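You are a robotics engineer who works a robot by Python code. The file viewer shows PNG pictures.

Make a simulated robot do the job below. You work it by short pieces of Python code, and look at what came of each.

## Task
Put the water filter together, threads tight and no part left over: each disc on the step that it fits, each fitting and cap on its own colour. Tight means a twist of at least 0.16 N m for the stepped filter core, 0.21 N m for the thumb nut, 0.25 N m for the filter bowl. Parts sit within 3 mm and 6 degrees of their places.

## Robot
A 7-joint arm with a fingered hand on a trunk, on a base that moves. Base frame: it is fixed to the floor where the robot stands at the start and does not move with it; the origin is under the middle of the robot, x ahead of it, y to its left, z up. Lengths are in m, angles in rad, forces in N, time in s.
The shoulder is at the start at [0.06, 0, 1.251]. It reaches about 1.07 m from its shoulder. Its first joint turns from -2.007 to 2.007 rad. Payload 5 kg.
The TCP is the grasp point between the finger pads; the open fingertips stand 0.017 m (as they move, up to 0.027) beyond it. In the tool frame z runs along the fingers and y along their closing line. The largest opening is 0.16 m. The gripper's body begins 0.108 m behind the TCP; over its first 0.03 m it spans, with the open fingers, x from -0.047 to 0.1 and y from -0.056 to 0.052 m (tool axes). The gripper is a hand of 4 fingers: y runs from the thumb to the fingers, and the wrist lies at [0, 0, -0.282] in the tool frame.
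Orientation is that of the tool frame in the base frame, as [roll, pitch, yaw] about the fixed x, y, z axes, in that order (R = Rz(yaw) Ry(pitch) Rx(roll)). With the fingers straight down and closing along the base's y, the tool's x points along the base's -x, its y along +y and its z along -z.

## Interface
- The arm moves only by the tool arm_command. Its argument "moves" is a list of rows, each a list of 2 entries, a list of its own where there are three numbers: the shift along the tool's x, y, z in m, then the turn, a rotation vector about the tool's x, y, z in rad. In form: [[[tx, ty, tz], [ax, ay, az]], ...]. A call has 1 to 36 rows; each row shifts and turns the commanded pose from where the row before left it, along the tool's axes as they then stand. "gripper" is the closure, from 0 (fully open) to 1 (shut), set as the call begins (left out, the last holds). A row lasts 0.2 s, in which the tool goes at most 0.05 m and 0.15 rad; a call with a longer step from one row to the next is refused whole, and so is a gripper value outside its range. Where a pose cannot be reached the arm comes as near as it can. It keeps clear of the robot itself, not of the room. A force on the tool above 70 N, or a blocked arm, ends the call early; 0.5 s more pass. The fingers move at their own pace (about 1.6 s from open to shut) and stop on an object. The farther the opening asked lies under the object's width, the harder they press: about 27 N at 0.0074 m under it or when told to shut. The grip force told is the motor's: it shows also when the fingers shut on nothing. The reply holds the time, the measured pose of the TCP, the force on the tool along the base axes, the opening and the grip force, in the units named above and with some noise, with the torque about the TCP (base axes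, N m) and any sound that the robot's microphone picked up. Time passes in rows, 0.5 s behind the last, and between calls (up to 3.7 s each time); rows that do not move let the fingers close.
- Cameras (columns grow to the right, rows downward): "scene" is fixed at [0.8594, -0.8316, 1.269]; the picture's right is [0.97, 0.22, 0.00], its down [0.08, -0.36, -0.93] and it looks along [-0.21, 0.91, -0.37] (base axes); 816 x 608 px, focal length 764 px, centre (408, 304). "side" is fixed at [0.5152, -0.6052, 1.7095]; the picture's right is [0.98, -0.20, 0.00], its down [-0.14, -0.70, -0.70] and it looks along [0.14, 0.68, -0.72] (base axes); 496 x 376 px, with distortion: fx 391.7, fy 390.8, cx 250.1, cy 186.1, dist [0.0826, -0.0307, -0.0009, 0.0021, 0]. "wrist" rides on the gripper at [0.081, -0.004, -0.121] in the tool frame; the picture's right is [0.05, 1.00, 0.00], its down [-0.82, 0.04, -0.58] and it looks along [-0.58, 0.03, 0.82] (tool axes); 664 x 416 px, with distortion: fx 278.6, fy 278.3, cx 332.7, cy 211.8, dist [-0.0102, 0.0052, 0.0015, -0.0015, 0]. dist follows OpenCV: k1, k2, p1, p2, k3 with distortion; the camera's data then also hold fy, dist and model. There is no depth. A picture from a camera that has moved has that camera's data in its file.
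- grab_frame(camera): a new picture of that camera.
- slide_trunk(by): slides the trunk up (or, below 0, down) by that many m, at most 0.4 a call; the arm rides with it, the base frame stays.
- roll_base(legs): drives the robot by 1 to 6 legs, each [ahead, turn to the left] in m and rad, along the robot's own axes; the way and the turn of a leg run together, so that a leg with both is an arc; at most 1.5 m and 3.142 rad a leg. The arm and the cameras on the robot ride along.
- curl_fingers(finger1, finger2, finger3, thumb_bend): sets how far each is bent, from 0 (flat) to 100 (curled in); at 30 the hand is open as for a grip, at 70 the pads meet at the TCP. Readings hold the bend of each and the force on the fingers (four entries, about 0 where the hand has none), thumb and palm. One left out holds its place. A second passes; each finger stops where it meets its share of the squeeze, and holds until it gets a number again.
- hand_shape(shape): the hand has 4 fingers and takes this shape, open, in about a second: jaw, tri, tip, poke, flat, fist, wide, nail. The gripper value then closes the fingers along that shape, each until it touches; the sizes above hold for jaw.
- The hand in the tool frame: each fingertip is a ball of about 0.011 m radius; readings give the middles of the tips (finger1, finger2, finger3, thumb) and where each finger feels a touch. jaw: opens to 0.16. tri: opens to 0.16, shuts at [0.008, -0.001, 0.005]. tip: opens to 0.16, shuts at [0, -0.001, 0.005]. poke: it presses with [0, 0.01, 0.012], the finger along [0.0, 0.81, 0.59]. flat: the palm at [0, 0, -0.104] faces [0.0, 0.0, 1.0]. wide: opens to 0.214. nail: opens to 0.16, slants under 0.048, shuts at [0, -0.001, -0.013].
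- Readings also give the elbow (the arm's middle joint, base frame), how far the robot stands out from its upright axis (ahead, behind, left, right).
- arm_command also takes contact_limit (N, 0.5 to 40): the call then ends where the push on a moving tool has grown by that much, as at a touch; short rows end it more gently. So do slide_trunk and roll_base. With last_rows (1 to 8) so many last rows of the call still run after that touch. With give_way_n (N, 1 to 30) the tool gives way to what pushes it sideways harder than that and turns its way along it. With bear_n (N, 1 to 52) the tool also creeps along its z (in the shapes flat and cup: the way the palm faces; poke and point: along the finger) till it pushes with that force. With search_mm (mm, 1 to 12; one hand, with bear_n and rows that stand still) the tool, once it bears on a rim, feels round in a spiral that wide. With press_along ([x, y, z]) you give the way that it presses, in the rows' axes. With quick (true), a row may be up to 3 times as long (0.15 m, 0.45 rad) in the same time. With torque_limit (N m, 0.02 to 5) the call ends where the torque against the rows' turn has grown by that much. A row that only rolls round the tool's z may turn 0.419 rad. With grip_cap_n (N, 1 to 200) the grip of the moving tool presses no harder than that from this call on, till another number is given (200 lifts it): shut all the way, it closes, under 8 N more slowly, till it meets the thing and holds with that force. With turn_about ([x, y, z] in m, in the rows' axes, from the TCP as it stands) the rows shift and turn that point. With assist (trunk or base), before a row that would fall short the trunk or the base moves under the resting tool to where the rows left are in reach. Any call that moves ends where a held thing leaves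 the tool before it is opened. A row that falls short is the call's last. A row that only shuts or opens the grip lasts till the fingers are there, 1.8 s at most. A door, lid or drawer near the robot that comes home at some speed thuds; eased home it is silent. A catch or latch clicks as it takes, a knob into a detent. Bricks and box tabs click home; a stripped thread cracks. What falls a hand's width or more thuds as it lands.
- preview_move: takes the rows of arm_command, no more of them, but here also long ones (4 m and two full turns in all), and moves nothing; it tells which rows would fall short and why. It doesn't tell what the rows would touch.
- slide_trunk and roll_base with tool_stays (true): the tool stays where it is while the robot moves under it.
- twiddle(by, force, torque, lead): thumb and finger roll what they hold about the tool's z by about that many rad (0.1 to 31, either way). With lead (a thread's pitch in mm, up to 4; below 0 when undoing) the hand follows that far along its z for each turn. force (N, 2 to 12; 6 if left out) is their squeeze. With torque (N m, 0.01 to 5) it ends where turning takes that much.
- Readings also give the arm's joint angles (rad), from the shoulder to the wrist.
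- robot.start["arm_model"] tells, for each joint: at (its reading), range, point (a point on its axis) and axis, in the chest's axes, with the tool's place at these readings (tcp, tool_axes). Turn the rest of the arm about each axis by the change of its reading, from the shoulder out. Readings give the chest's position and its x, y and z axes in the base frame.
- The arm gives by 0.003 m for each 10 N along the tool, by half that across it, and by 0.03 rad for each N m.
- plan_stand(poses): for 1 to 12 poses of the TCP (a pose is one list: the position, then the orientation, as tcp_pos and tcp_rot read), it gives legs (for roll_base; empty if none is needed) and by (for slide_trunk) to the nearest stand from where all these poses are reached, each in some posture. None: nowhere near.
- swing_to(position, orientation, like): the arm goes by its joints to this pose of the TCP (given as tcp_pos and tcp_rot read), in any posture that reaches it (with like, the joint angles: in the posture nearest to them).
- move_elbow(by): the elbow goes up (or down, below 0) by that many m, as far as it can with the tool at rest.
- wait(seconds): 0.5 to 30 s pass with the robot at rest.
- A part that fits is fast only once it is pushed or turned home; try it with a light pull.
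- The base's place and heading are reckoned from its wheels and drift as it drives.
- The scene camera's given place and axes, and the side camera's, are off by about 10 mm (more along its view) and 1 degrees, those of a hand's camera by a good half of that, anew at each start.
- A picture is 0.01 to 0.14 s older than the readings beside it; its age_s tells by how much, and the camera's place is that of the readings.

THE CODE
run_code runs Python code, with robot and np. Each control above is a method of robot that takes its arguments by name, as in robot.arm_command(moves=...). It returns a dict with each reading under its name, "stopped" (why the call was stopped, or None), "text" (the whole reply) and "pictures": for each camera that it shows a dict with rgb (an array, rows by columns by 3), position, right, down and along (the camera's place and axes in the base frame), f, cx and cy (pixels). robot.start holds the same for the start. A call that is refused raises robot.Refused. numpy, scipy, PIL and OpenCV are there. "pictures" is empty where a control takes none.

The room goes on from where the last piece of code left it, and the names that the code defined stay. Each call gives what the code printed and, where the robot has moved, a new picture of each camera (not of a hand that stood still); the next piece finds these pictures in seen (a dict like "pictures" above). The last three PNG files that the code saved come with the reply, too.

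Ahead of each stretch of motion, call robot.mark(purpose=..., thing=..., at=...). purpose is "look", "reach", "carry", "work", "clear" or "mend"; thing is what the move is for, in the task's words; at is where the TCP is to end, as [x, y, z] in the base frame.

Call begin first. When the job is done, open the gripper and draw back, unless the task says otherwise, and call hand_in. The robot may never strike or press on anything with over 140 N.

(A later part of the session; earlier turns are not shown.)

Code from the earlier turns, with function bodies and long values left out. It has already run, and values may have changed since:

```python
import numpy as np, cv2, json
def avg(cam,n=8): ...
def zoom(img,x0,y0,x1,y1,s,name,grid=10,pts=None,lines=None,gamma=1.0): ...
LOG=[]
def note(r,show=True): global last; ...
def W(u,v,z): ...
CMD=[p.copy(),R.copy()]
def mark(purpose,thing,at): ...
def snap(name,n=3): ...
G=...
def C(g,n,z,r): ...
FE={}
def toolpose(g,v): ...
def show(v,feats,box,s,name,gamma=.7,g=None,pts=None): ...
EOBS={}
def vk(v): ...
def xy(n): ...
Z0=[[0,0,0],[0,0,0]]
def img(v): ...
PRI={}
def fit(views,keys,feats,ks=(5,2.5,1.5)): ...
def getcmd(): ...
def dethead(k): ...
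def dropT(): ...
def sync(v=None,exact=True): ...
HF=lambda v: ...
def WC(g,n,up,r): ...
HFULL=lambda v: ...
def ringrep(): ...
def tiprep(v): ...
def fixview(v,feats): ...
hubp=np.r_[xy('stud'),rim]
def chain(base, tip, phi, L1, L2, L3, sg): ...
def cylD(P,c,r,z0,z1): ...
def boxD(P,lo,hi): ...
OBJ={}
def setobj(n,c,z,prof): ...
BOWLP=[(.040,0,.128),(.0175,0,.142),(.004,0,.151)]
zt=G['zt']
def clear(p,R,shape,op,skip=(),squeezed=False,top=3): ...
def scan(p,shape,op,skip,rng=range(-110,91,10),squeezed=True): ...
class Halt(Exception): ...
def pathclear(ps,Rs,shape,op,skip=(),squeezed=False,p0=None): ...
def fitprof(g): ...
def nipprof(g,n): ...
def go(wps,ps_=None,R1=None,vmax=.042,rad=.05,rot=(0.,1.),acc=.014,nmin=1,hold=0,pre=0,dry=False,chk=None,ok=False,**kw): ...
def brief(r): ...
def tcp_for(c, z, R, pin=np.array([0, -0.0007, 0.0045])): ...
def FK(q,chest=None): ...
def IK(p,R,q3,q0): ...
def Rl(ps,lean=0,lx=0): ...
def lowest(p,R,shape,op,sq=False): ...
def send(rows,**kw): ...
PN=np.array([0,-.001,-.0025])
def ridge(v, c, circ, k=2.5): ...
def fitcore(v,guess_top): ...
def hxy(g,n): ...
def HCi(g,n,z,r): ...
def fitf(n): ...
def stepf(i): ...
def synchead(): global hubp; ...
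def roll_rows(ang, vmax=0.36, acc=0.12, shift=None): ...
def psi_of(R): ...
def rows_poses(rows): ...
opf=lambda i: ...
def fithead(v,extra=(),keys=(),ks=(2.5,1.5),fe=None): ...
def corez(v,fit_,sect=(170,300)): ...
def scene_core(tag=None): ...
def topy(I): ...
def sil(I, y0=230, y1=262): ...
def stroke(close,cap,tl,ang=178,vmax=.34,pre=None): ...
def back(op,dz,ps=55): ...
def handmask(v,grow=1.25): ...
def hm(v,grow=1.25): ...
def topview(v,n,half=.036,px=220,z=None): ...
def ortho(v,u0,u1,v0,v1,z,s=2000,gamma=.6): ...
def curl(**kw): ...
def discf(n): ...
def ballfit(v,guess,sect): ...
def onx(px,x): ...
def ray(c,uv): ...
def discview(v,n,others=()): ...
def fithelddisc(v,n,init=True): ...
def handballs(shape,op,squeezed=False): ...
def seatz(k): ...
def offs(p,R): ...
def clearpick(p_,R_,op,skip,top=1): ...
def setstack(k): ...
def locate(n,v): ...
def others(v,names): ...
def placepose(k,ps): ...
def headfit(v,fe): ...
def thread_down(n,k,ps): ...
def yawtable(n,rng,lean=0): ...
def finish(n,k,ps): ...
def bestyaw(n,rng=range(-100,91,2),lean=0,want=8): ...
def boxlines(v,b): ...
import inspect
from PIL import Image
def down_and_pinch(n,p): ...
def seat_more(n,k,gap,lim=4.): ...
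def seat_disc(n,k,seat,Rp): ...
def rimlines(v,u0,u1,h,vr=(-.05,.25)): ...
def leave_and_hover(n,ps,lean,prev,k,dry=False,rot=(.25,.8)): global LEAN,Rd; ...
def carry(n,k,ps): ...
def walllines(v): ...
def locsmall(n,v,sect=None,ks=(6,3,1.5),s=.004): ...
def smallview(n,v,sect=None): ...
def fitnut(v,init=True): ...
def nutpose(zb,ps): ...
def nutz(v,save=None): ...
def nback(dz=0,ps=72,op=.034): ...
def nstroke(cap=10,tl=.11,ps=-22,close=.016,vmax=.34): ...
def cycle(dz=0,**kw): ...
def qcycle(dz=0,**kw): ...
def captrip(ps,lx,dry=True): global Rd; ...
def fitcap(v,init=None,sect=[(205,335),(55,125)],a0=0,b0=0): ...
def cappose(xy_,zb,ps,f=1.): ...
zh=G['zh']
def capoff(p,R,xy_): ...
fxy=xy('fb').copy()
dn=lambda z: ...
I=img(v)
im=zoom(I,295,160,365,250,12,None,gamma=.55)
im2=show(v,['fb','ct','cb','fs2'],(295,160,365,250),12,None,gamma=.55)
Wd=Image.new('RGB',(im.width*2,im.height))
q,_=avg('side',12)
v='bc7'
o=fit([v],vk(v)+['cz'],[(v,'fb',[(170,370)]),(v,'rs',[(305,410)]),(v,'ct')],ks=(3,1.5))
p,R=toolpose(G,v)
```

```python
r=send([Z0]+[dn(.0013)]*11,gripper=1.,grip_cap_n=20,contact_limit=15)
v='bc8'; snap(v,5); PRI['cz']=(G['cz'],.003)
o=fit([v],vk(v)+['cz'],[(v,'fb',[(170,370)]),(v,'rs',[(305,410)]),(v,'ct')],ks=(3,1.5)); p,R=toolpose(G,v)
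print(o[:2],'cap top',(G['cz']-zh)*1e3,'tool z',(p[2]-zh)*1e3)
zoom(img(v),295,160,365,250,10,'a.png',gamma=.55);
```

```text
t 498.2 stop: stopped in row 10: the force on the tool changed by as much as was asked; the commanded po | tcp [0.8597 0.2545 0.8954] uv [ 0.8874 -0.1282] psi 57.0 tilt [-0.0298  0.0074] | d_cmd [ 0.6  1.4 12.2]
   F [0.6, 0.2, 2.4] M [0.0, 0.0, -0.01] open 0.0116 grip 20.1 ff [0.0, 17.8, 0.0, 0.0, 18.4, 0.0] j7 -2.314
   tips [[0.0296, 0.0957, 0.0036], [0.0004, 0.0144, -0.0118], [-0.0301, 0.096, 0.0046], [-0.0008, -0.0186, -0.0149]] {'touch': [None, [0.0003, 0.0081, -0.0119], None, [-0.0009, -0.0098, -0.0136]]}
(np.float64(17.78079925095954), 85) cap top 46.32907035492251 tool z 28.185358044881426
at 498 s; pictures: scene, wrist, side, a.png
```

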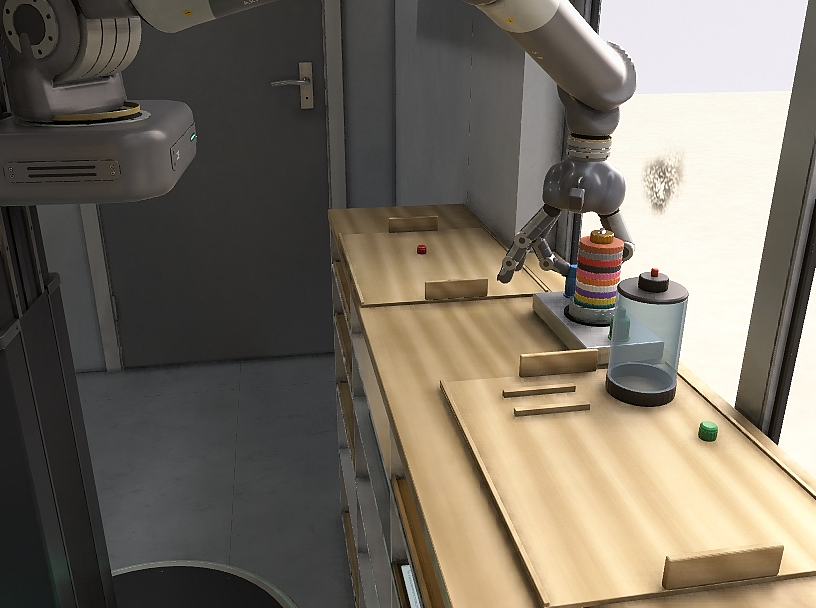

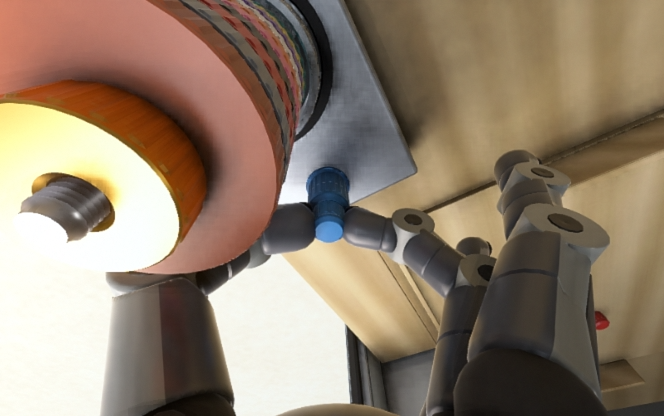

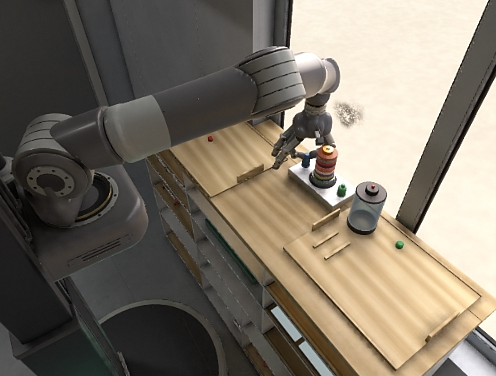

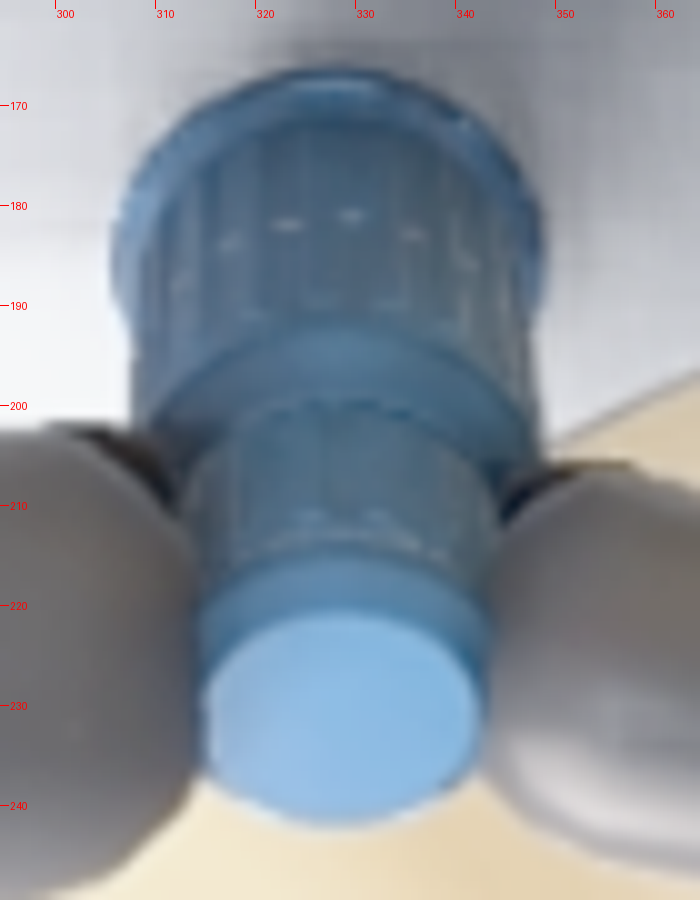

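```python
for r_ in LOG:
    if 76<r_['clock']<101: print(r_['clock'],r_['tcp_pos'],round((r_['tcp_pos'][2]-zh)*1e3,1),r_['contact_force'],r_['opening'],r_['finger forces'],r_.get('heard'),(r_['stopped'] or '')[:40])
print(robot.start['text'][:1500])
ims=[zoom(img(v),300,185,355,225,14,None,gamma=.5) for v in('bc5','bc6','bc7','bc8')]
Wd=Image.new('RGB',(ims[0].width*2,ims[0].height*2))
for i,im in enumerate(ims): Wd.paste(im,(im.width*(i%2),im.height*(i//2)))
Wd.save('a.png')
```

```text
79.6 [0.9201, 0.1233, 0.915] 47.0 [-1.0, 0.2, -0.2] 0.0197 [0.0, 8.7, 0.0, 0.1, 8.5, 0.0] None 
80.4 [0.9183, 0.124, 0.9092] 41.2 [0.2, 0.0, 0.7] 0.0197 [0.0, 8.6, 0.1, 0.0, 8.7, 0.1] None 
82.6 [0.9195, 0.1235, 0.894] 26.0 [-0.3, -1.0, 2.2] 0.0204 [0.0, 11.3, 0.0, 0.0, 11.2, 0.0] snap stopped in row 7: the force on the tool 
84.2 [0.9195, 0.1236, 0.8943] 26.3 [-0.4, 0.7, -0.2] 0.0204 [0.0, 11.1, 0.0, 0.1, 10.8, 0.0] None stopped in row 4: the force on the tool 
85.7 [0.9195, 0.1236, 0.8943] 26.3 [0.2, 0.0, -0.3] 0.035 [0.0, 0.1, 0.1, 0.0, 0.0, 0.1] None 
88.6 [0.9221, -0.0881, 0.9119] 43.9 [0.2, 0.5, 0.1] 0.035 [0.0, 0.0, 0.0, 0.1, 0.0, 0.0] None 
89.7 [0.9238, -0.0859, 0.8706] 2.6 [0.6, 0.0, -0.1] 0.035 [0.0, 0.1, 0.0, 0.0, 0.1, 0.0] None 
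91.2 [0.9236, -0.0859, 0.8708] 2.8 [0.3, 0.2, 0.8] 0.0223 [0.0, 16.5, 0.0, 0.0, 16.5, 0.0] None 
94.9 [0.8549, 0.2655, 0.9157] 47.7 [-0.5, 0.1, 0.1] 0.0219 [0.0, 16.4, 0.0, 0.0, 16.4, 0.0] None 
95.8 [0.8521, 0.2685, 0.9079] 39.9 [0.3, -0.2, 0.2] 0.0219 [0.1, 16.4, 0.0, 0.0, 16.4, 0.1] None 
98.0 [0.8533, 0.268, 0.893] 25.0 [0.6, 0.1, 1.3] 0.022 [0.0, 17.2, 0.0, 0.1, 17.4, 0.0] snap stopped in row 7: the force on the tool 
99.3 [0.8518, 0.2673, 0.8916] 23.6 [-1.1, -0.2, 1.1] 0.032 [0.1, 0.0, 0.0, 0.0, 0.0, 0.0] None 
clock: 0.0
tcp_pos: [0.4566, -0.2551, 1.1085]
tcp_rot: [3.141, -0.001, -3.141]
contact_force: [-0.8, -0.2, -0.5]
moment: [-0.03, 0.0, 0.02]
opening: 0.16
grasp_force: 0.1
shape: jaw
bend: [30.0, 30.0, 30.0, 30.0]
finger forces: [0.0, 0.0, 0.0, 0.0, 0.0, 0.0]
fingertips: [[0.0295, 0.091, 0.0067], [0.0001, 0.0903, 0.0074], [-0.0298, 0.0906, 0.0065], [0.0, -0.0917, 0.004]]
joint angles: [0.304, 0.291, -0.307, 1.988, -0.162, 1.028, -2.517]
elbow: [0.1985, -0.0537, 1.6107]
trunk travel left (down, up): [-0.86, 0.13]
robot x, y, heading: [-0.0, -0.0009, -0.003]
stands out: [0.523, 0.302, 0.345, 0.364]
chest position: [0.0004, 0.0002, 1.2499]
chest axes: [[1.0, 0.0, 0.0], [0.0, 1.0, 0.0], [0.0, 0.0, 1.0]]
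at 498 s; pictures: a.png
```

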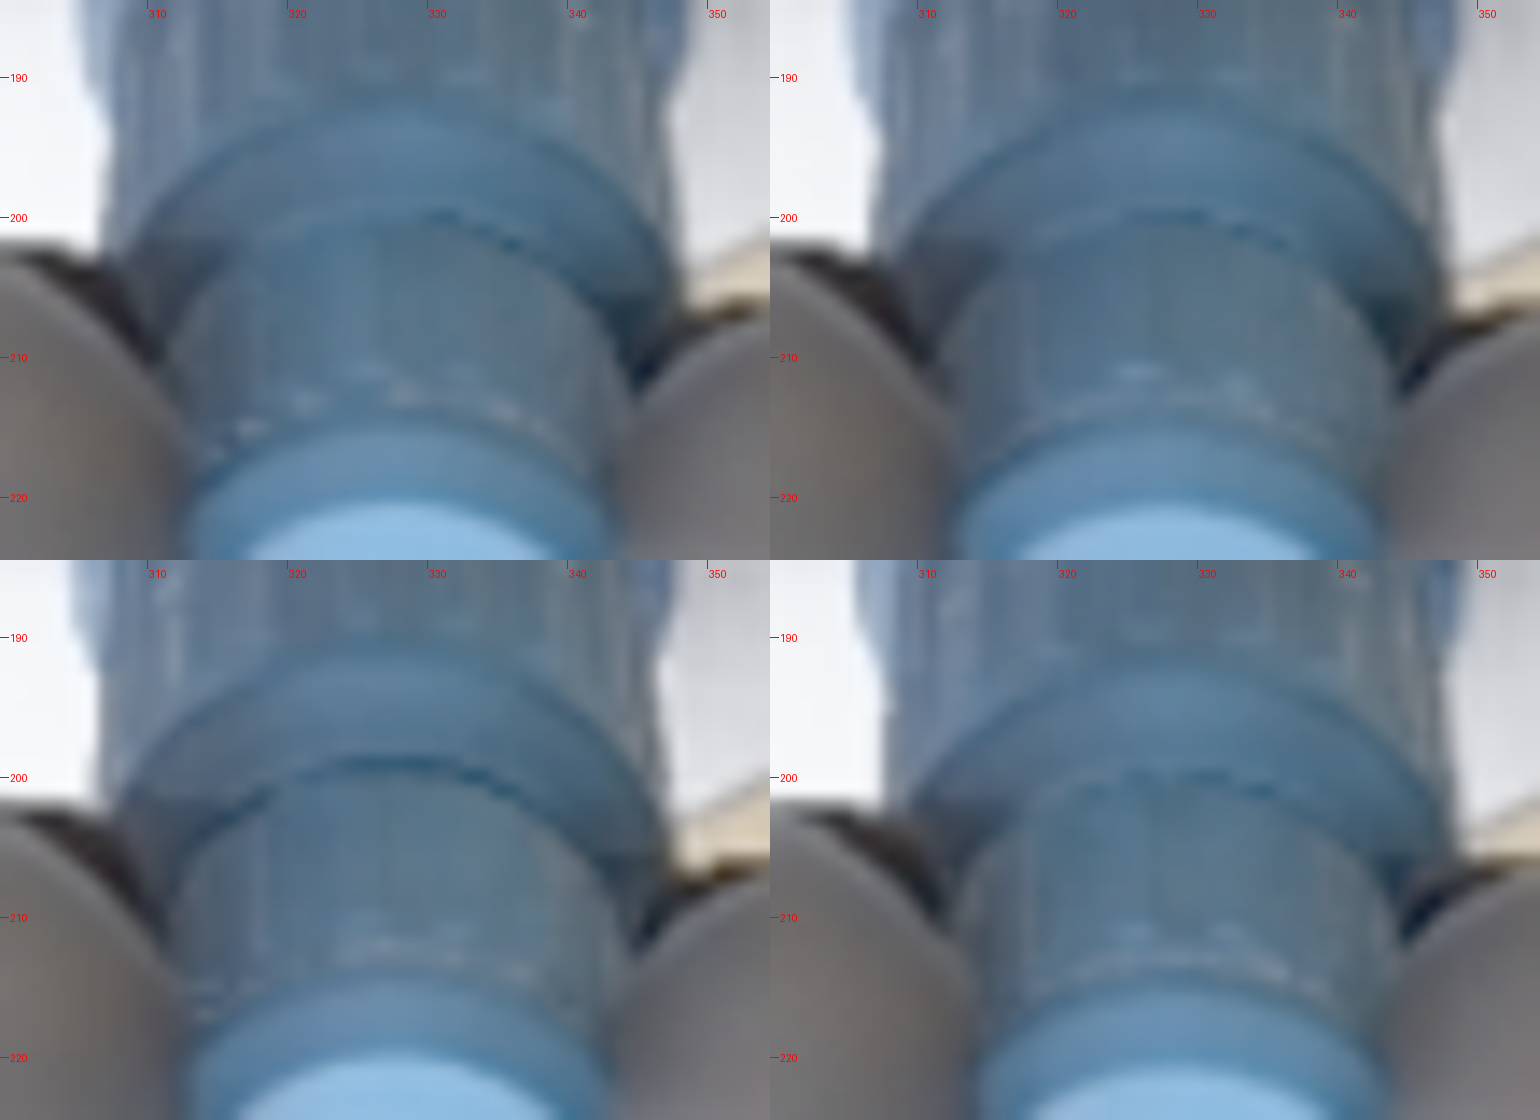

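```python
CMD[:]=getcmd()
r=send([dn(-.001)]*4+[Z0]*2,contact_limit=6)
v='bc9'; snap(v,5); PRI['cz']=(G['cz'],.003)
o=fit([v],vk(v)+['cz'],[(v,'fb',[(170,370)]),(v,'rs',[(305,410)]),(v,'ct')],ks=(3,1.5)); p,R=toolpose(G,v)
print(o[:2],'cap top',(G['cz']-zh)*1e3,'tool z',(p[2]-zh)*1e3)
zoom(img(v),295,160,365,250,10,'a.png',gamma=.55);
```

```text
t 499.5 stop:  | tcp [0.8595 0.2527 0.8976] uv [ 0.8864 -0.1298] psi 57.0 tilt [-0.0372  0.0054] | d_cmd [ 0.1 -0.  -0.8]
   F [0.6, -1.0, -0.2] M [-0.03, -0.01, -0.01] open 0.0115 grip 20.2 ff [0.1, 17.3, 0.0, 0.1, 17.4, 0.0] j7 -2.328
   tips [[0.0299, 0.0947, 0.0048], [0.0004, 0.0144, -0.0118], [-0.0301, 0.096, 0.0046], [-0.0008, -0.0186, -0.0149]] {'mean force': [0.03, -0.4, -0.05], 'touch': [None, [0.0012, 0.0077, -0.0127], None, [-0.0011, -0.0094, -0.0138]]}
(np.float64(17.752257931734306), 83) cap top 48.44022870525 tool z 30.62843054472941
at 500 s; pictures: scene, wrist, side, a.png
```

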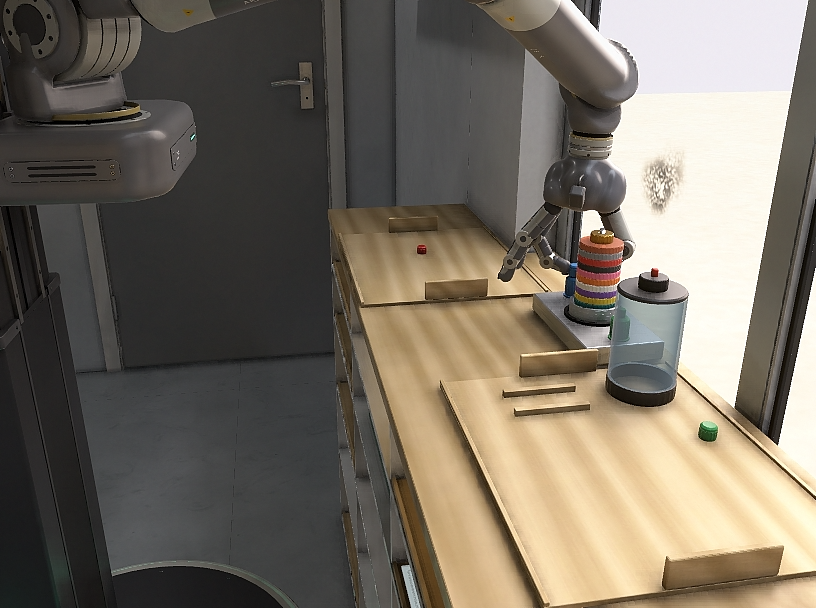

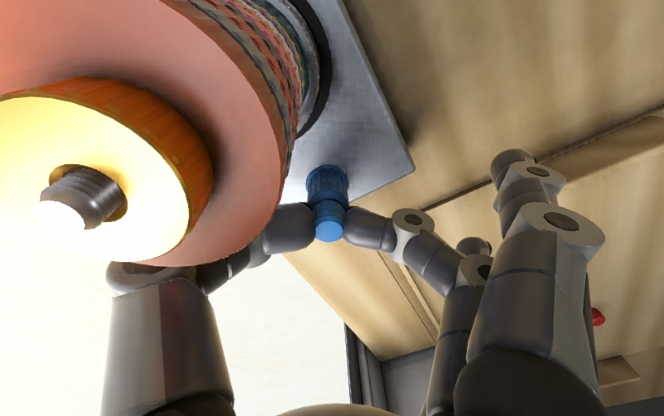

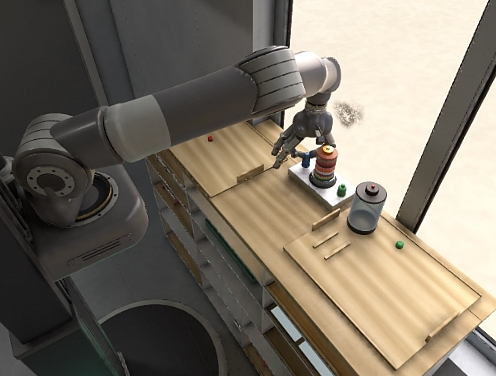

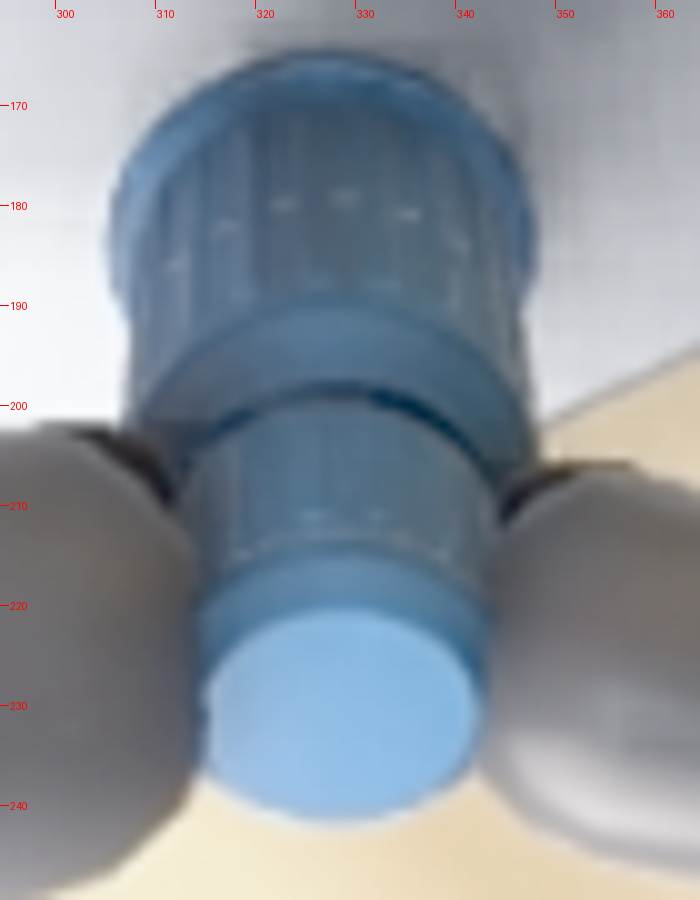

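```python
r=send([dn(.002)]*12,contact_limit=24)
v='bc10'; snap(v,5); PRI['cz']=(G['cz']-.002,.003); G['cz']-=.002
o=fit([v],vk(v)+['cz'],[(v,'fb',[(170,370)]),(v,'rs',[(305,410)]),(v,'ct')],ks=(3,1.5)); p,R=toolpose(G,v)
print(o[:2],'cap top',(G['cz']-zh)*1e3,'tool z',(p[2]-zh)*1e3)
zoom(img(v),295,160,365,250,10,'a.png',gamma=.55);
```

```text
t 502.0 stop: stopped in row 10: the force on the tool changed by as much as was asked; the commanded po | tcp [0.8606 0.2535 0.8954] uv [ 0.8878 -0.1295] psi 56.9 tilt [-0.0285  0.0093] | d_cmd [ 1.2  0.8 21. ]
   F [-0.8, -0.5, 5.1] M [0.0, 0.0, 0.0] open 0.0135 grip 20.3 ff [0.0, 20.6, 0.0, 0.0, 20.9, 0.0] j7 -2.316
   tips [[0.0299, 0.0947, 0.0048], [-0.0004, 0.0161, -0.0122], [-0.0301, 0.096, 0.0046], [-0.0003, -0.0186, -0.0155]] {'touch': [None, [0.0011, 0.0091, -0.0121], None, [-0.0013, -0.0093, -0.0128]]}
(np.float64(14.61550589803068), 85) cap top 46.94016570818893 tool z 27.219584336101832
at 502 s; pictures: scene, wrist, side, a.png
```

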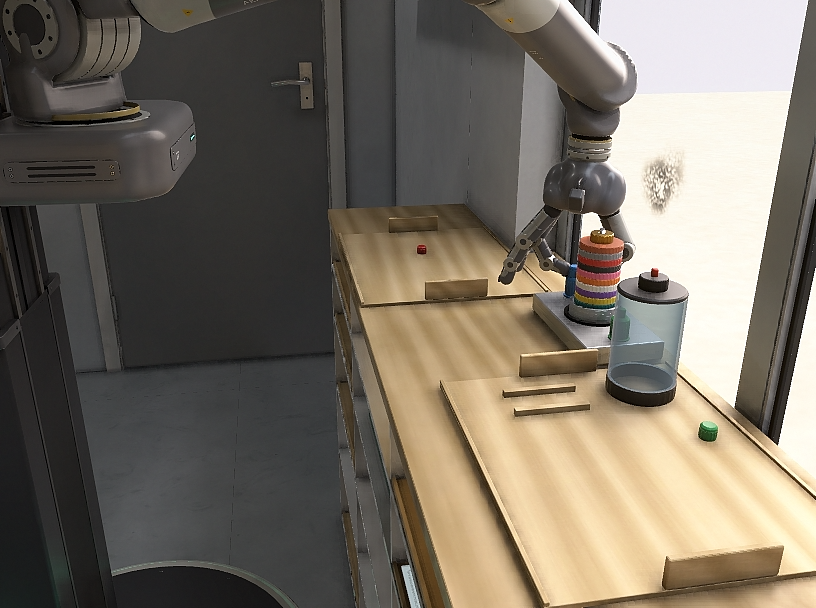

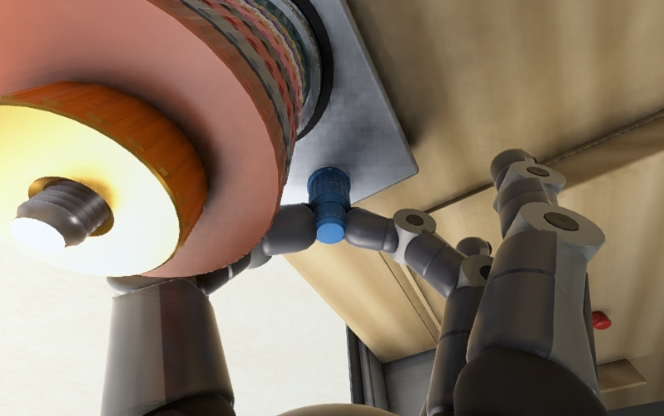

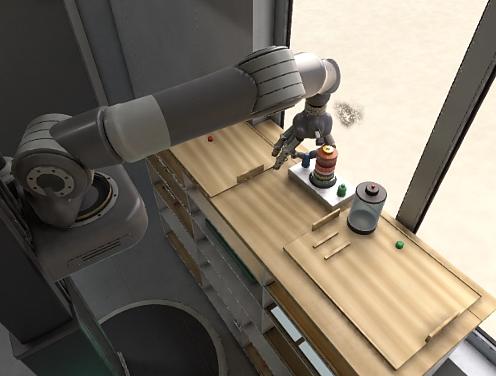

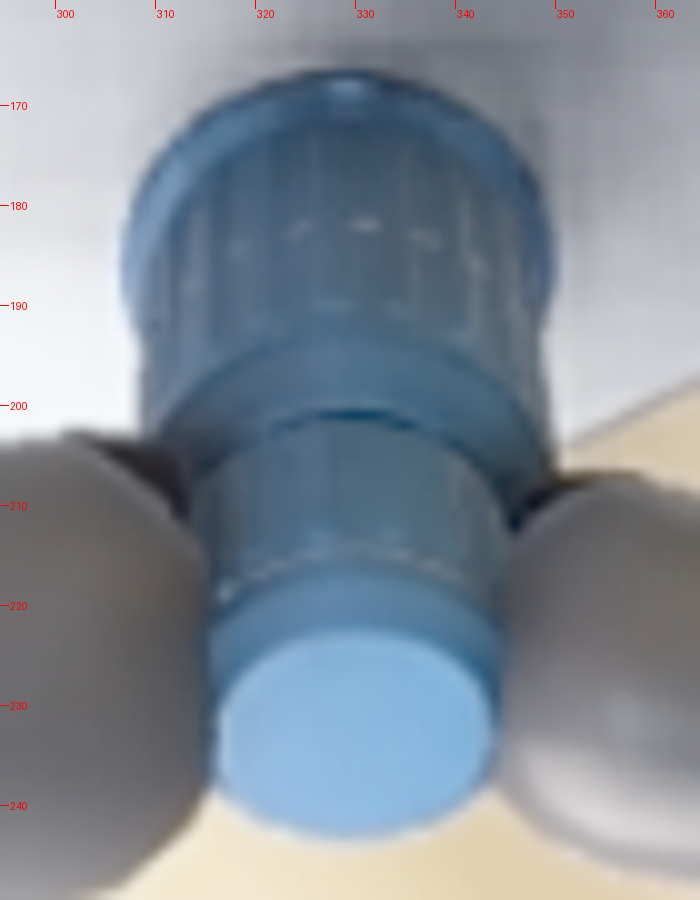

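```python
setobj('bcapS',fxy,zh+.030,[(.0089,0,.0162)])
gp=np.array(hxy(G,'gport')[:2]); q0=np.array(last['joint angles'])
bowl_tray=OBJ['bowl']
def with_bowl(where):
    if where=='tray': OBJ['bowl']=bowl_tray
    else: setobj('bowl',hubp[:2],zh+.003,BOWLP)
def cl_pick(ps,lean,lx):
    R_=Rl(ps,lean,lx); p_=tcp_for(xy('gcap'),zt,R_,PN); c=clear(p_,R_,'nail2',.026,['gcap','rimF2','rimB2'],False,1)[0]; return c,p_,R_
def cl_place(ps,lean,lx):
    R_=Rl(ps,lean,lx); p_=tcp_for(gp,zh+.030,R_,PN); c=min(clear(p_,R_,'nail2',.014,['gfit'],True,1)[0],clear(p_,R_,'nail2',.022,['gfit'],False,1)[0]); return c,p_,R_
res={}
for order,(bp_,bl_) in {'cap first':('tray','tray'),'bowl first':('head','head')}.items():
    out=[]
    for lean in (-20,-10,0,5,10,15,20,25,30):
        for lx in (-8,-4,0,4):
            with_bowl(bp_); a=max(((cl_pick(ps,lean,lx)[0],ps) for ps in range(-180,180,6)))
            a2=max(((cl_pick(ps,lean,lx)[0],ps) for ps in range(-60,66,4)))
            b=max(((cl_place(ps,lean,lx)[0],ps) for ps in range(-60,100,4)))
            out.append((min(a2[0][0],b[0][0]),lean,lx,'pick',a2,'any',a,'place',b))
    out.sort(reverse=True); print(order); [print('  ',o) for o in out[:7]]
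with_bowl('tray')
```

```text
cap first
   (5.0, 15, 4, 'pick', ((5.0, 'bowl', 'f3'), 52), 'any', ((3.1, 'railA', 'f3'), 72), 'place', ((9.0, 'bowl', 'cam'), 52))
   (4.6, 10, -4, 'pick', ((5.2, 'post', 'body'), 56), 'any', ((3.0, 'post', 'body'), 60), 'place', ((4.6, 'h3', 'f1'), 96))
   (4.2, 15, 0, 'pick', ((4.2, 'bowl', 'f3'), 52), 'any', ((6.4, 'railA', 'f3'), 54), 'place', ((6.4, 'stack', 'f3'), 48))
   (4.1, 15, -4, 'pick', ((10.3, 'bowl', 'f3'), 56), 'any', ((8.0, 'railA', 'f3'), 60), 'place', ((4.1, 'bowl', 'body'), 52))
   (3.3, 20, 4, 'pick', ((6.1, 'railA', 'f3'), 52), 'any', ((5.0, 'railA', 'f3'), 72), 'place', ((3.3, 'bowl', 'th'), 48))
   (2.5, 10, 0, 'pick', ((2.5, 'railA', 'f3'), 56), 'any', ((3.5, 'bowl', 'f3'), 54), 'place', ((8.3, 'stack', 'f3'), 56))
   (2.0, 5, 0, 'pick', ((2.0, 'bowl', 'f3'), 56), 'any', ((-1.0, 'bowl', 'f3'), 54), 'place', ((6.3, 'bowl', 'cam'), 64))
bowl first
   (26.2, 30, 4, 'pick', ((38.0, 'h3', 'f1'), -4), 'any', ((39.6, 'post', 'f3'), -6), 'place', ((26.2, 'gport', 'f2'), 68))
   (26.1, 25, 4, 'pick', ((37.7, 'h3', 'f1'), -4), 'any', ((36.2, 'post', 'f3'), -6), 'place', ((26.1, 'bowl', 'f2'), 68))
   (24.3, 30, 0, 'pick', ((37.5, 'h3', 'f1'), -4), 'any', ((38.4, 'post', 'f3'), -6), 'place', ((24.3, 'pane', 'th'), 68))
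   (23.9, 20, 4, 'pick', ((35.9, 'post', 'f3'), -4), 'any', ((35.1, 'railA', 'f1'), 6), 'place', ((23.9, 'bowl', 'f3'), 68))
   (22.8, 25, 0, 'pick', ((37.2, 'h3', 'f1'), -4), 'any', ((35.1, 'post', 'f3'), -6), 'place', ((22.8, 'pane', 'th'), 68))
   (21.7, 30, -4, 'pick', ((37.4, 'h3', 'f1'), -4), 'any', ((37.1, 'post', 'f3'), -6), 'place', ((21.7, 'bowl', 'f3'), 64))
   (21.2, 20, 0, 'pick', ((34.9, 'post', 'f3'), -4), 'any', ((35.2, 'h3', 'f1'), 6), 'place', ((21.2, 'pane', 'th'), 68))
at 502 s; pictures: none, as the robot has not moved
```

```python
print({k:round(G[k]*1e3,2) for k in G if k.startswith(('bowl','vent','sk','knob'))}); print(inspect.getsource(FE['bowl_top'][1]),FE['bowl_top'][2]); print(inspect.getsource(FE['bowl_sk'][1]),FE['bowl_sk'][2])
CMD[:]=getcmd(); zpl=zt+.128
for ps in (20,30,40,50):
    R_=Rl(ps); print(ps,clear(tcp_for(xy('vent'),zpl,R_,PN),R_,'nail2',.046,['bowl'],True,2))
Rd=Rl(38); pd=tcp_for(xy('vent'),zpl,Rd,PN); hov=pd+[0,0,.026]
up=np.r_[CMD[0][:2],1.03]; wp=[up,W(.868,-.30,1.035),hov+[0,0,.02],hov]
go(wp,R1=Rd,rot=(.4,.9),rad=.035,vmax=.04,acc=.011,chk=('nail2',.046,['bfit'],True),dry=True)
```

```text
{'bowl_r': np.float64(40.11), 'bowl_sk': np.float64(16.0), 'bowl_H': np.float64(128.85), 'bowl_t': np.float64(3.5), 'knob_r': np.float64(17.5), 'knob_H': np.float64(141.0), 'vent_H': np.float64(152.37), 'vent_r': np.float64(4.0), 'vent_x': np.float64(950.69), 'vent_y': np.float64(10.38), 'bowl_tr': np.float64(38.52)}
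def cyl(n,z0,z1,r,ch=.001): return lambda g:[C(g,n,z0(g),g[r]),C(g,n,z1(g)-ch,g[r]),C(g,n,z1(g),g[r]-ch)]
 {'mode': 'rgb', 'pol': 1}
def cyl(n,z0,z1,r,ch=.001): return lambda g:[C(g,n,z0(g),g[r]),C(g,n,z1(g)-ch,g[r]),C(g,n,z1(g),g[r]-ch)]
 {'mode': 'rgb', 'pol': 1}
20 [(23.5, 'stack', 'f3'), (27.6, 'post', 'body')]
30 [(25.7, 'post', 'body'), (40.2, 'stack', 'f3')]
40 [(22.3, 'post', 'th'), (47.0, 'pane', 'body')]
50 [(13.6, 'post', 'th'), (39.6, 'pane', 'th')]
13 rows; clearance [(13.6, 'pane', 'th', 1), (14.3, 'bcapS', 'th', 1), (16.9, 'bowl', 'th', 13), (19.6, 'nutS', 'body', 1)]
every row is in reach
at 502 s; pictures: scene, wrist, side
```

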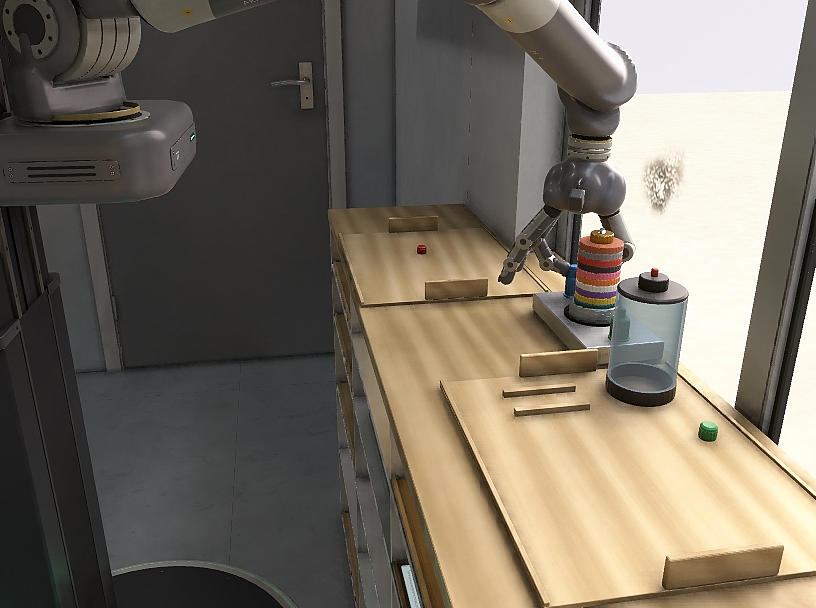

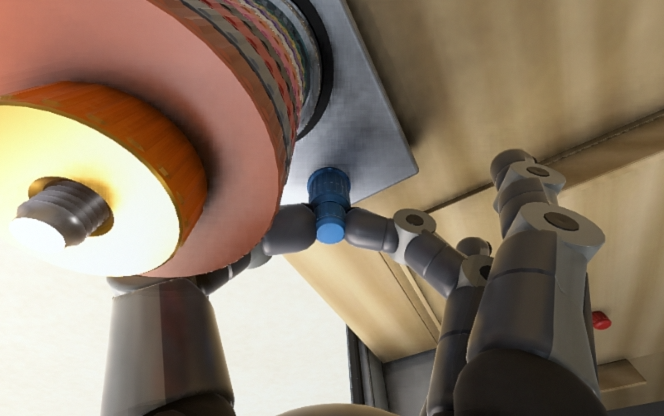

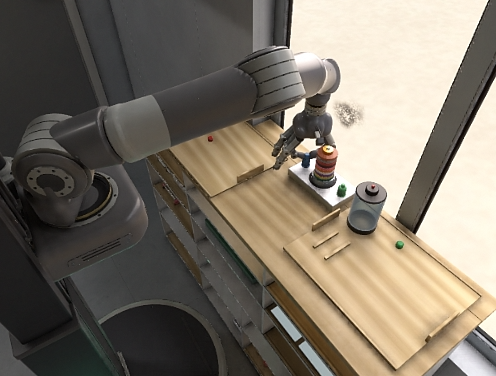

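```python
mark('clear','blue cap',up)
r=send([dn(-.0015),Z0],gripper=1-.046/.16)
v='bc11'; snap(v,4); PRI['cz']=(G['cz'],.003)
o=fit([v],vk(v)+['cz'],[(v,'fb',[(170,370)]),(v,'rs',[(305,410)]),(v,'ct')],ks=(3,1.5)); print('cap top',(G['cz']-zh)*1e3)
zoom(img(v),295,160,365,250,9,'b.png',gamma=.55)
if max(last['finger forces'])>1.5 or G['cz']-zh>.0475: raise Halt('check')
mark('reach','filter bowl',pd)
go(wp,R1=Rd,rot=(.4,.9),rad=.035,vmax=.04,acc=.011,chk=('nail2',.046,['bfit'],True))
snap('bw0',4); show('bw0',['bowl_top','bowl_sk'],(200,60,460,300),4,'a.png');
```

```text
t 502.8 stop:  | tcp [0.8593 0.2542 0.895 ] uv [ 0.8869 -0.1283] psi 56.9 tilt [-0.0352 -0.0019] | d_cmd [-0.2  1.6  0.9]
   F [-0.2, -0.4, 0.4] M [0.0, -0.03, 0.01] open 0.0203 grip 0.0 ff [0.0, 0.1, 0.0, 0.0, 0.0, 0.0] j7 -2.323
   tips [[0.0299, 0.0947, 0.0048], [0.0005, 0.0204, -0.0125], [-0.0302, 0.0947, 0.004], [0.0002, -0.0231, -0.0149]] {'heard': 'snap'}
cap top 46.51894557492275
13 rows; clearance [(13.6, 'pane', 'th', 1), (14.3, 'bcapS', 'th', 1), (16.9, 'bowl', 'th', 13), (20.0, 'stack', 'th', 1)]
every row is in reach
t 506.0 stop:  | tcp [0.9492 0.0105 0.9981] uv [ 0.8667 -0.3873] psi 37.8 tilt [-0.0009 -0.0052] | d_cmd [-0.6 -0.3  0.1]
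   F [0.6, -0.8, -0.5] M [0.01, -0.03, 0.04] open 0.0472 grip 0.1 ff [0.1, 0.1, 0.0, 0.1, 0.1, 0.1] j7 -2.498
   tips [[0.03, 0.1255, -0.0151], [-0.0002, 0.0327, -0.0117], [-0.0296, 0.1253, -0.0159], [-0.0004, -0.0354, -0.0138]] {}
at 506 s; pictures: scene, wrist, side, b.png, a.png
```

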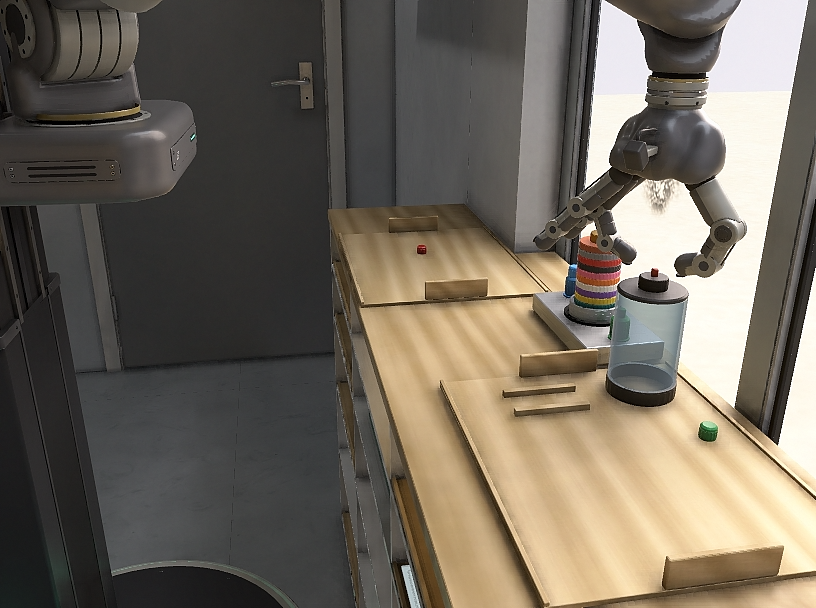

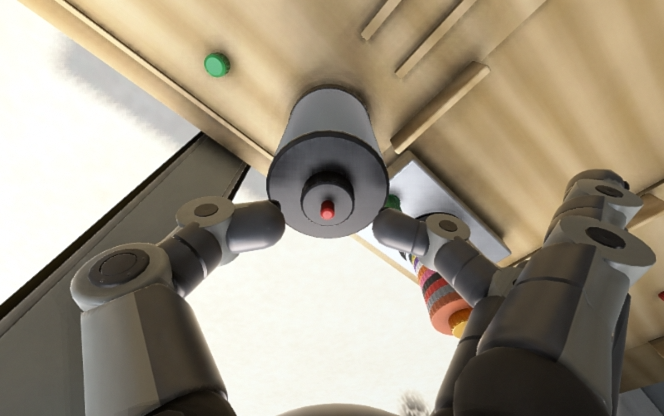

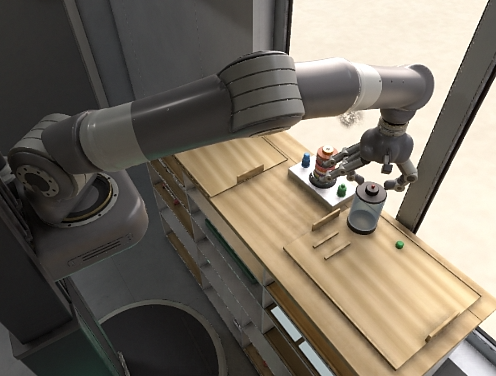

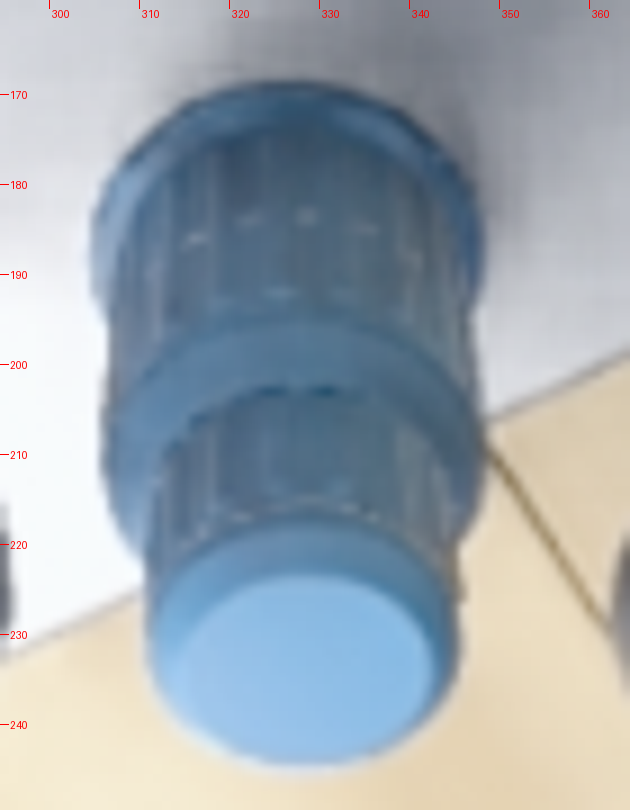

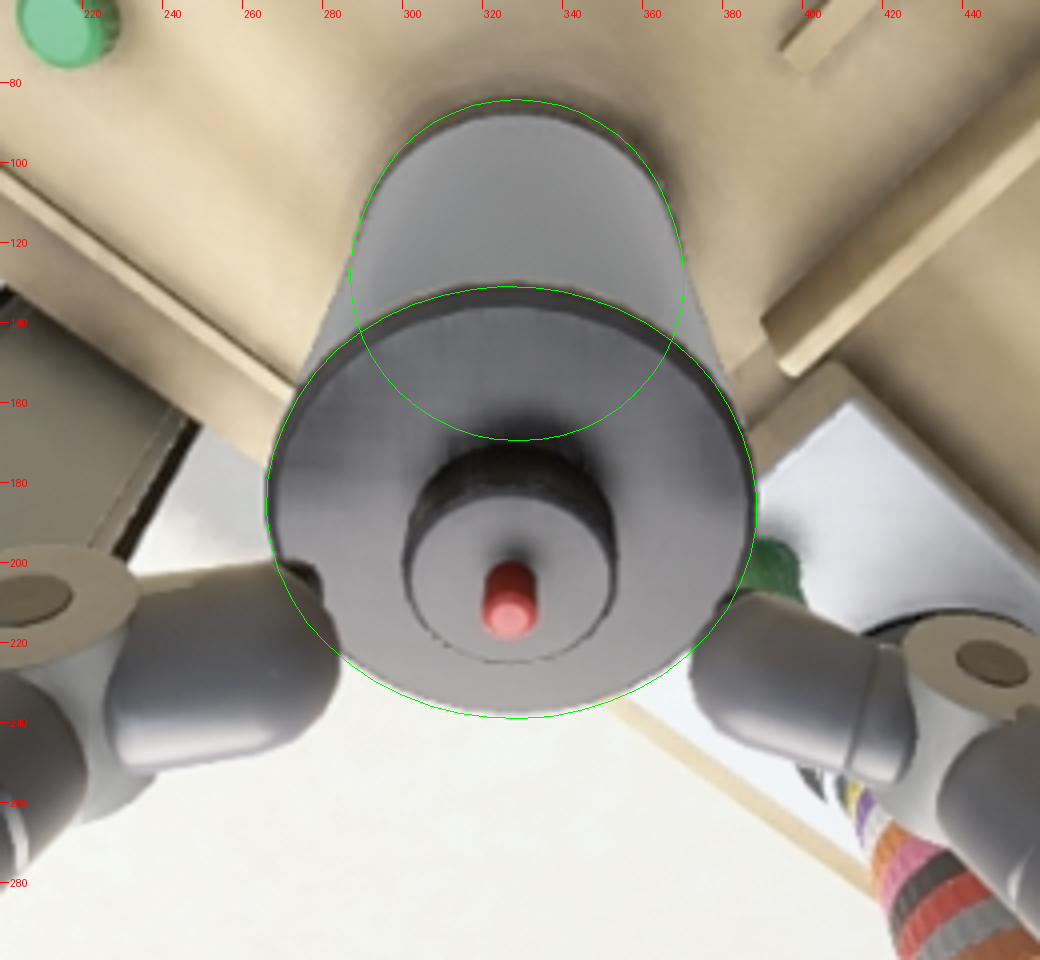

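```python
v='bw0'; G['bowl_H']=.1288; G['knob_H']=.1415; G['knob_r']=.017; G['plate_r']=.0396; G['plate_t']=.005; G['sk_r']=.0401
for k_,s_ in(('bowl_H',.0008),('knob_H',.001),('knob_r',.001),('plate_r',.001),('plate_t',.002),('sk_r',.0004)): PRI[k_]=(G[k_],s_)
for k_ in('vent_x','vent_y'): PRI[k_]=(G[k_],.002)
for k_ in[k_ for k_ in EOBS if k_[1].startswith('bowl')]: del EOBS[k_]
FE['bw_o']=('hull',lambda g:[C(g,'vent',zt+g['bowl_H']-g['plate_t'],g['plate_r']),C(g,'vent',zt+g['bowl_H'],g['plate_r'])],{'mode':'rgb','pol':1})
FE['bw_p']=('hull',lambda g:[C(g,'vent',zt+g['bowl_H'],g['plate_r']-.0003)],{'mode':'rgb','pol':-1})
FE['bw_k']=('hull',lambda g:[C(g,'vent',zt+g['knob_H'],g['knob_r']-.0003)],{'mode':'rgb','pol':-1})
FE['bw_s']=('hull',lambda g:[C(g,'vent',zt,g['sk_r']),C(g,'vent',zt+.016,g['sk_r'])],{'mode':'rgb','pol':1})
ks_=['vent_x','vent_y','bowl_H','knob_H','knob_r','plate_r','plate_t','sk_r']
o=fit([v],vk(v)+ks_,[(v,'bw_o',[(170,370),(55,125)]),(v,'bw_p',[(200,340)]),(v,'bw_k',[(160,380)]),(v,'bw_s',[(205,335)])],ks=(2.5,1.5))
p,R=toolpose(G,v); print(o[:2],{k:(float(round(G[k]*1e3,2)),float(round(o[2][k]*1e3,2))) for k in ks_},'tool-CMD',((p-CMD[0])*1e3).round(1),'plate in tool',(R.T@(np.r_[xy('vent'),zt+G['bowl_H']]-p)*1e3).round(1))
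show(v,['bw_o','bw_p','bw_k','bw_s'],(250,70,410,250),6,'a.png');
```

```text
(np.float64(10.58134686960472), 72) {'vent_x': (950.42, 0.6), 'vent_y': (9.65, 0.65), 'bowl_H': (128.63, 0.51), 'knob_H': (141.97, 0.53), 'knob_r': (14.98, 0.11), 'plate_r': (38.62, 0.19), 'plate_t': (2.18, 0.69), 'sk_r': (40.16, 0.28)} tool-CMD [-1.1 -0.7 -0.1] plate in tool [-0.5 -1.7 22.7]
at 506 s; pictures: a.png
```

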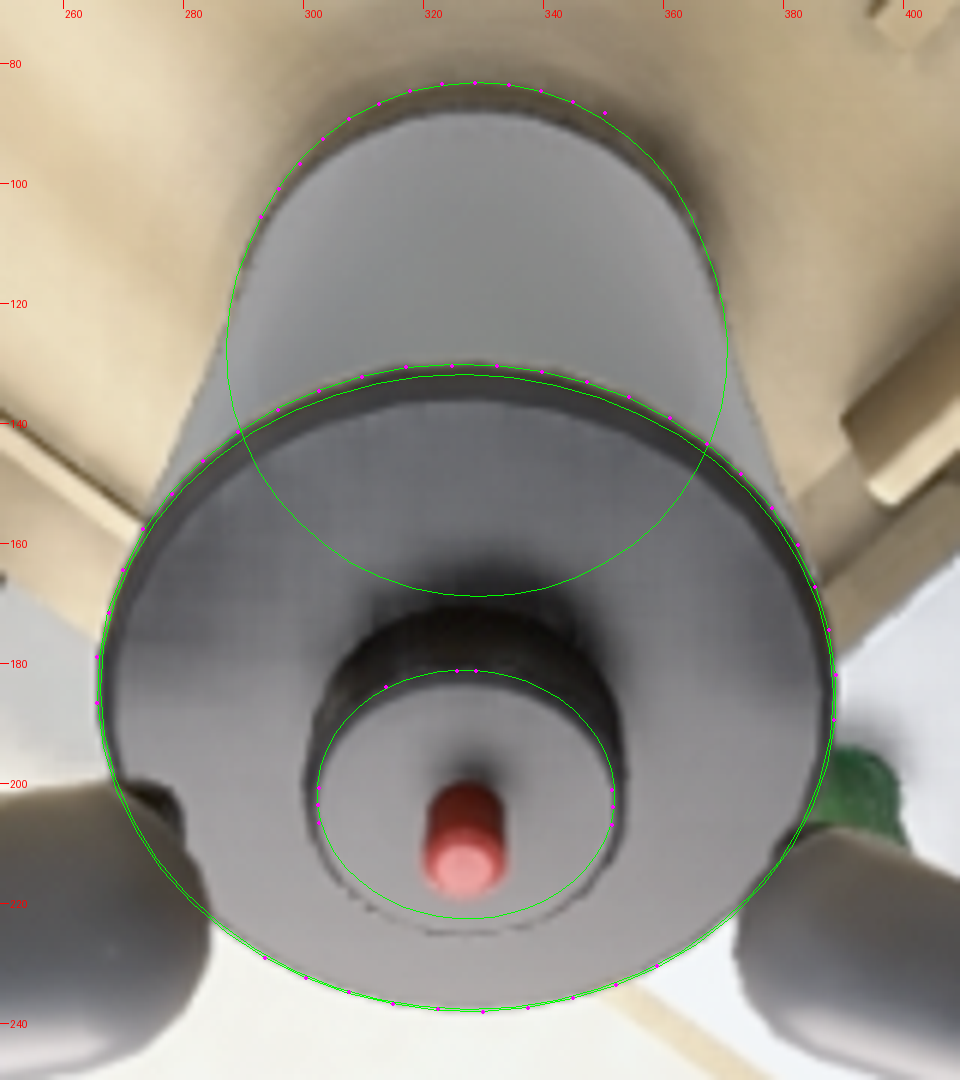

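```python
G['plate_t']=.005; G['bowl_H']=.1305; G['knob_H']=.144; G['plate_r']=.0386; G['knob_r']=.015; G['plate_tr']=.0372
for k_,s_ in(('bowl_H',.002),('knob_H',.002),('knob_r',.001),('plate_r',.001),('plate_t',.002),('plate_tr',.001)): PRI[k_]=(G[k_],s_)
FE['bw_o']=('hull',lambda g:[C(g,'vent',zt+g['bowl_H']-g['plate_t'],g['plate_r']),C(g,'vent',zt+g['bowl_H']-.0012,g['plate_r']),C(g,'vent',zt+g['bowl_H'],g['plate_tr'])],{'mode':'rgb','pol':1})
FE['bw_p']=('hull',lambda g:[C(g,'vent',zt+g['bowl_H'],g['plate_tr'])],{'mode':'rgb','pol':-1})
ks_=['vent_x','vent_y','bowl_H','knob_H','knob_r','plate_r','plate_t','plate_tr','sk_r']
o=fit([v],vk(v)+ks_,[(v,'bw_o',[(170,370),(55,125)]),(v,'bw_p',[(170,370)]),(v,'bw_k',[(160,380),(50,130)]),(v,'bw_s',[(205,335)])],ks=(3,2,1.5))
p,R=toolpose(G,v); print(o[:2],{k:(float(round(G[k]*1e3,2)),float(round(o[2][k]*1e3,2))) for k in ks_},'tool-CMD',((p-CMD[0])*1e3).round(1),'plate in tool',(R.T@(np.r_[xy('vent'),zt+G['bowl_H']]-p)*1e3).round(1))
show(v,['bw_o','bw_p','bw_k','bw_s'],(250,70,410,250),6,'a.png');
```

```text
(np.float64(8.713353341409697), 131) {'vent_x': (950.36, 0.6), 'vent_y': (9.66, 0.67), 'bowl_H': (130.18, 0.7), 'knob_H': (144.31, 0.66), 'knob_r': (14.69, 0.09), 'plate_r': (38.52, 0.2), 'plate_t': (3.95, 0.63), 'plate_tr': (36.41, 0.18), 'sk_r': (40.11, 0.31)} tool-CMD [-1.1 -0.7 -0.1] plate in tool [-0.5 -1.7 21.2]
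at 506 s; pictures: a.png
```

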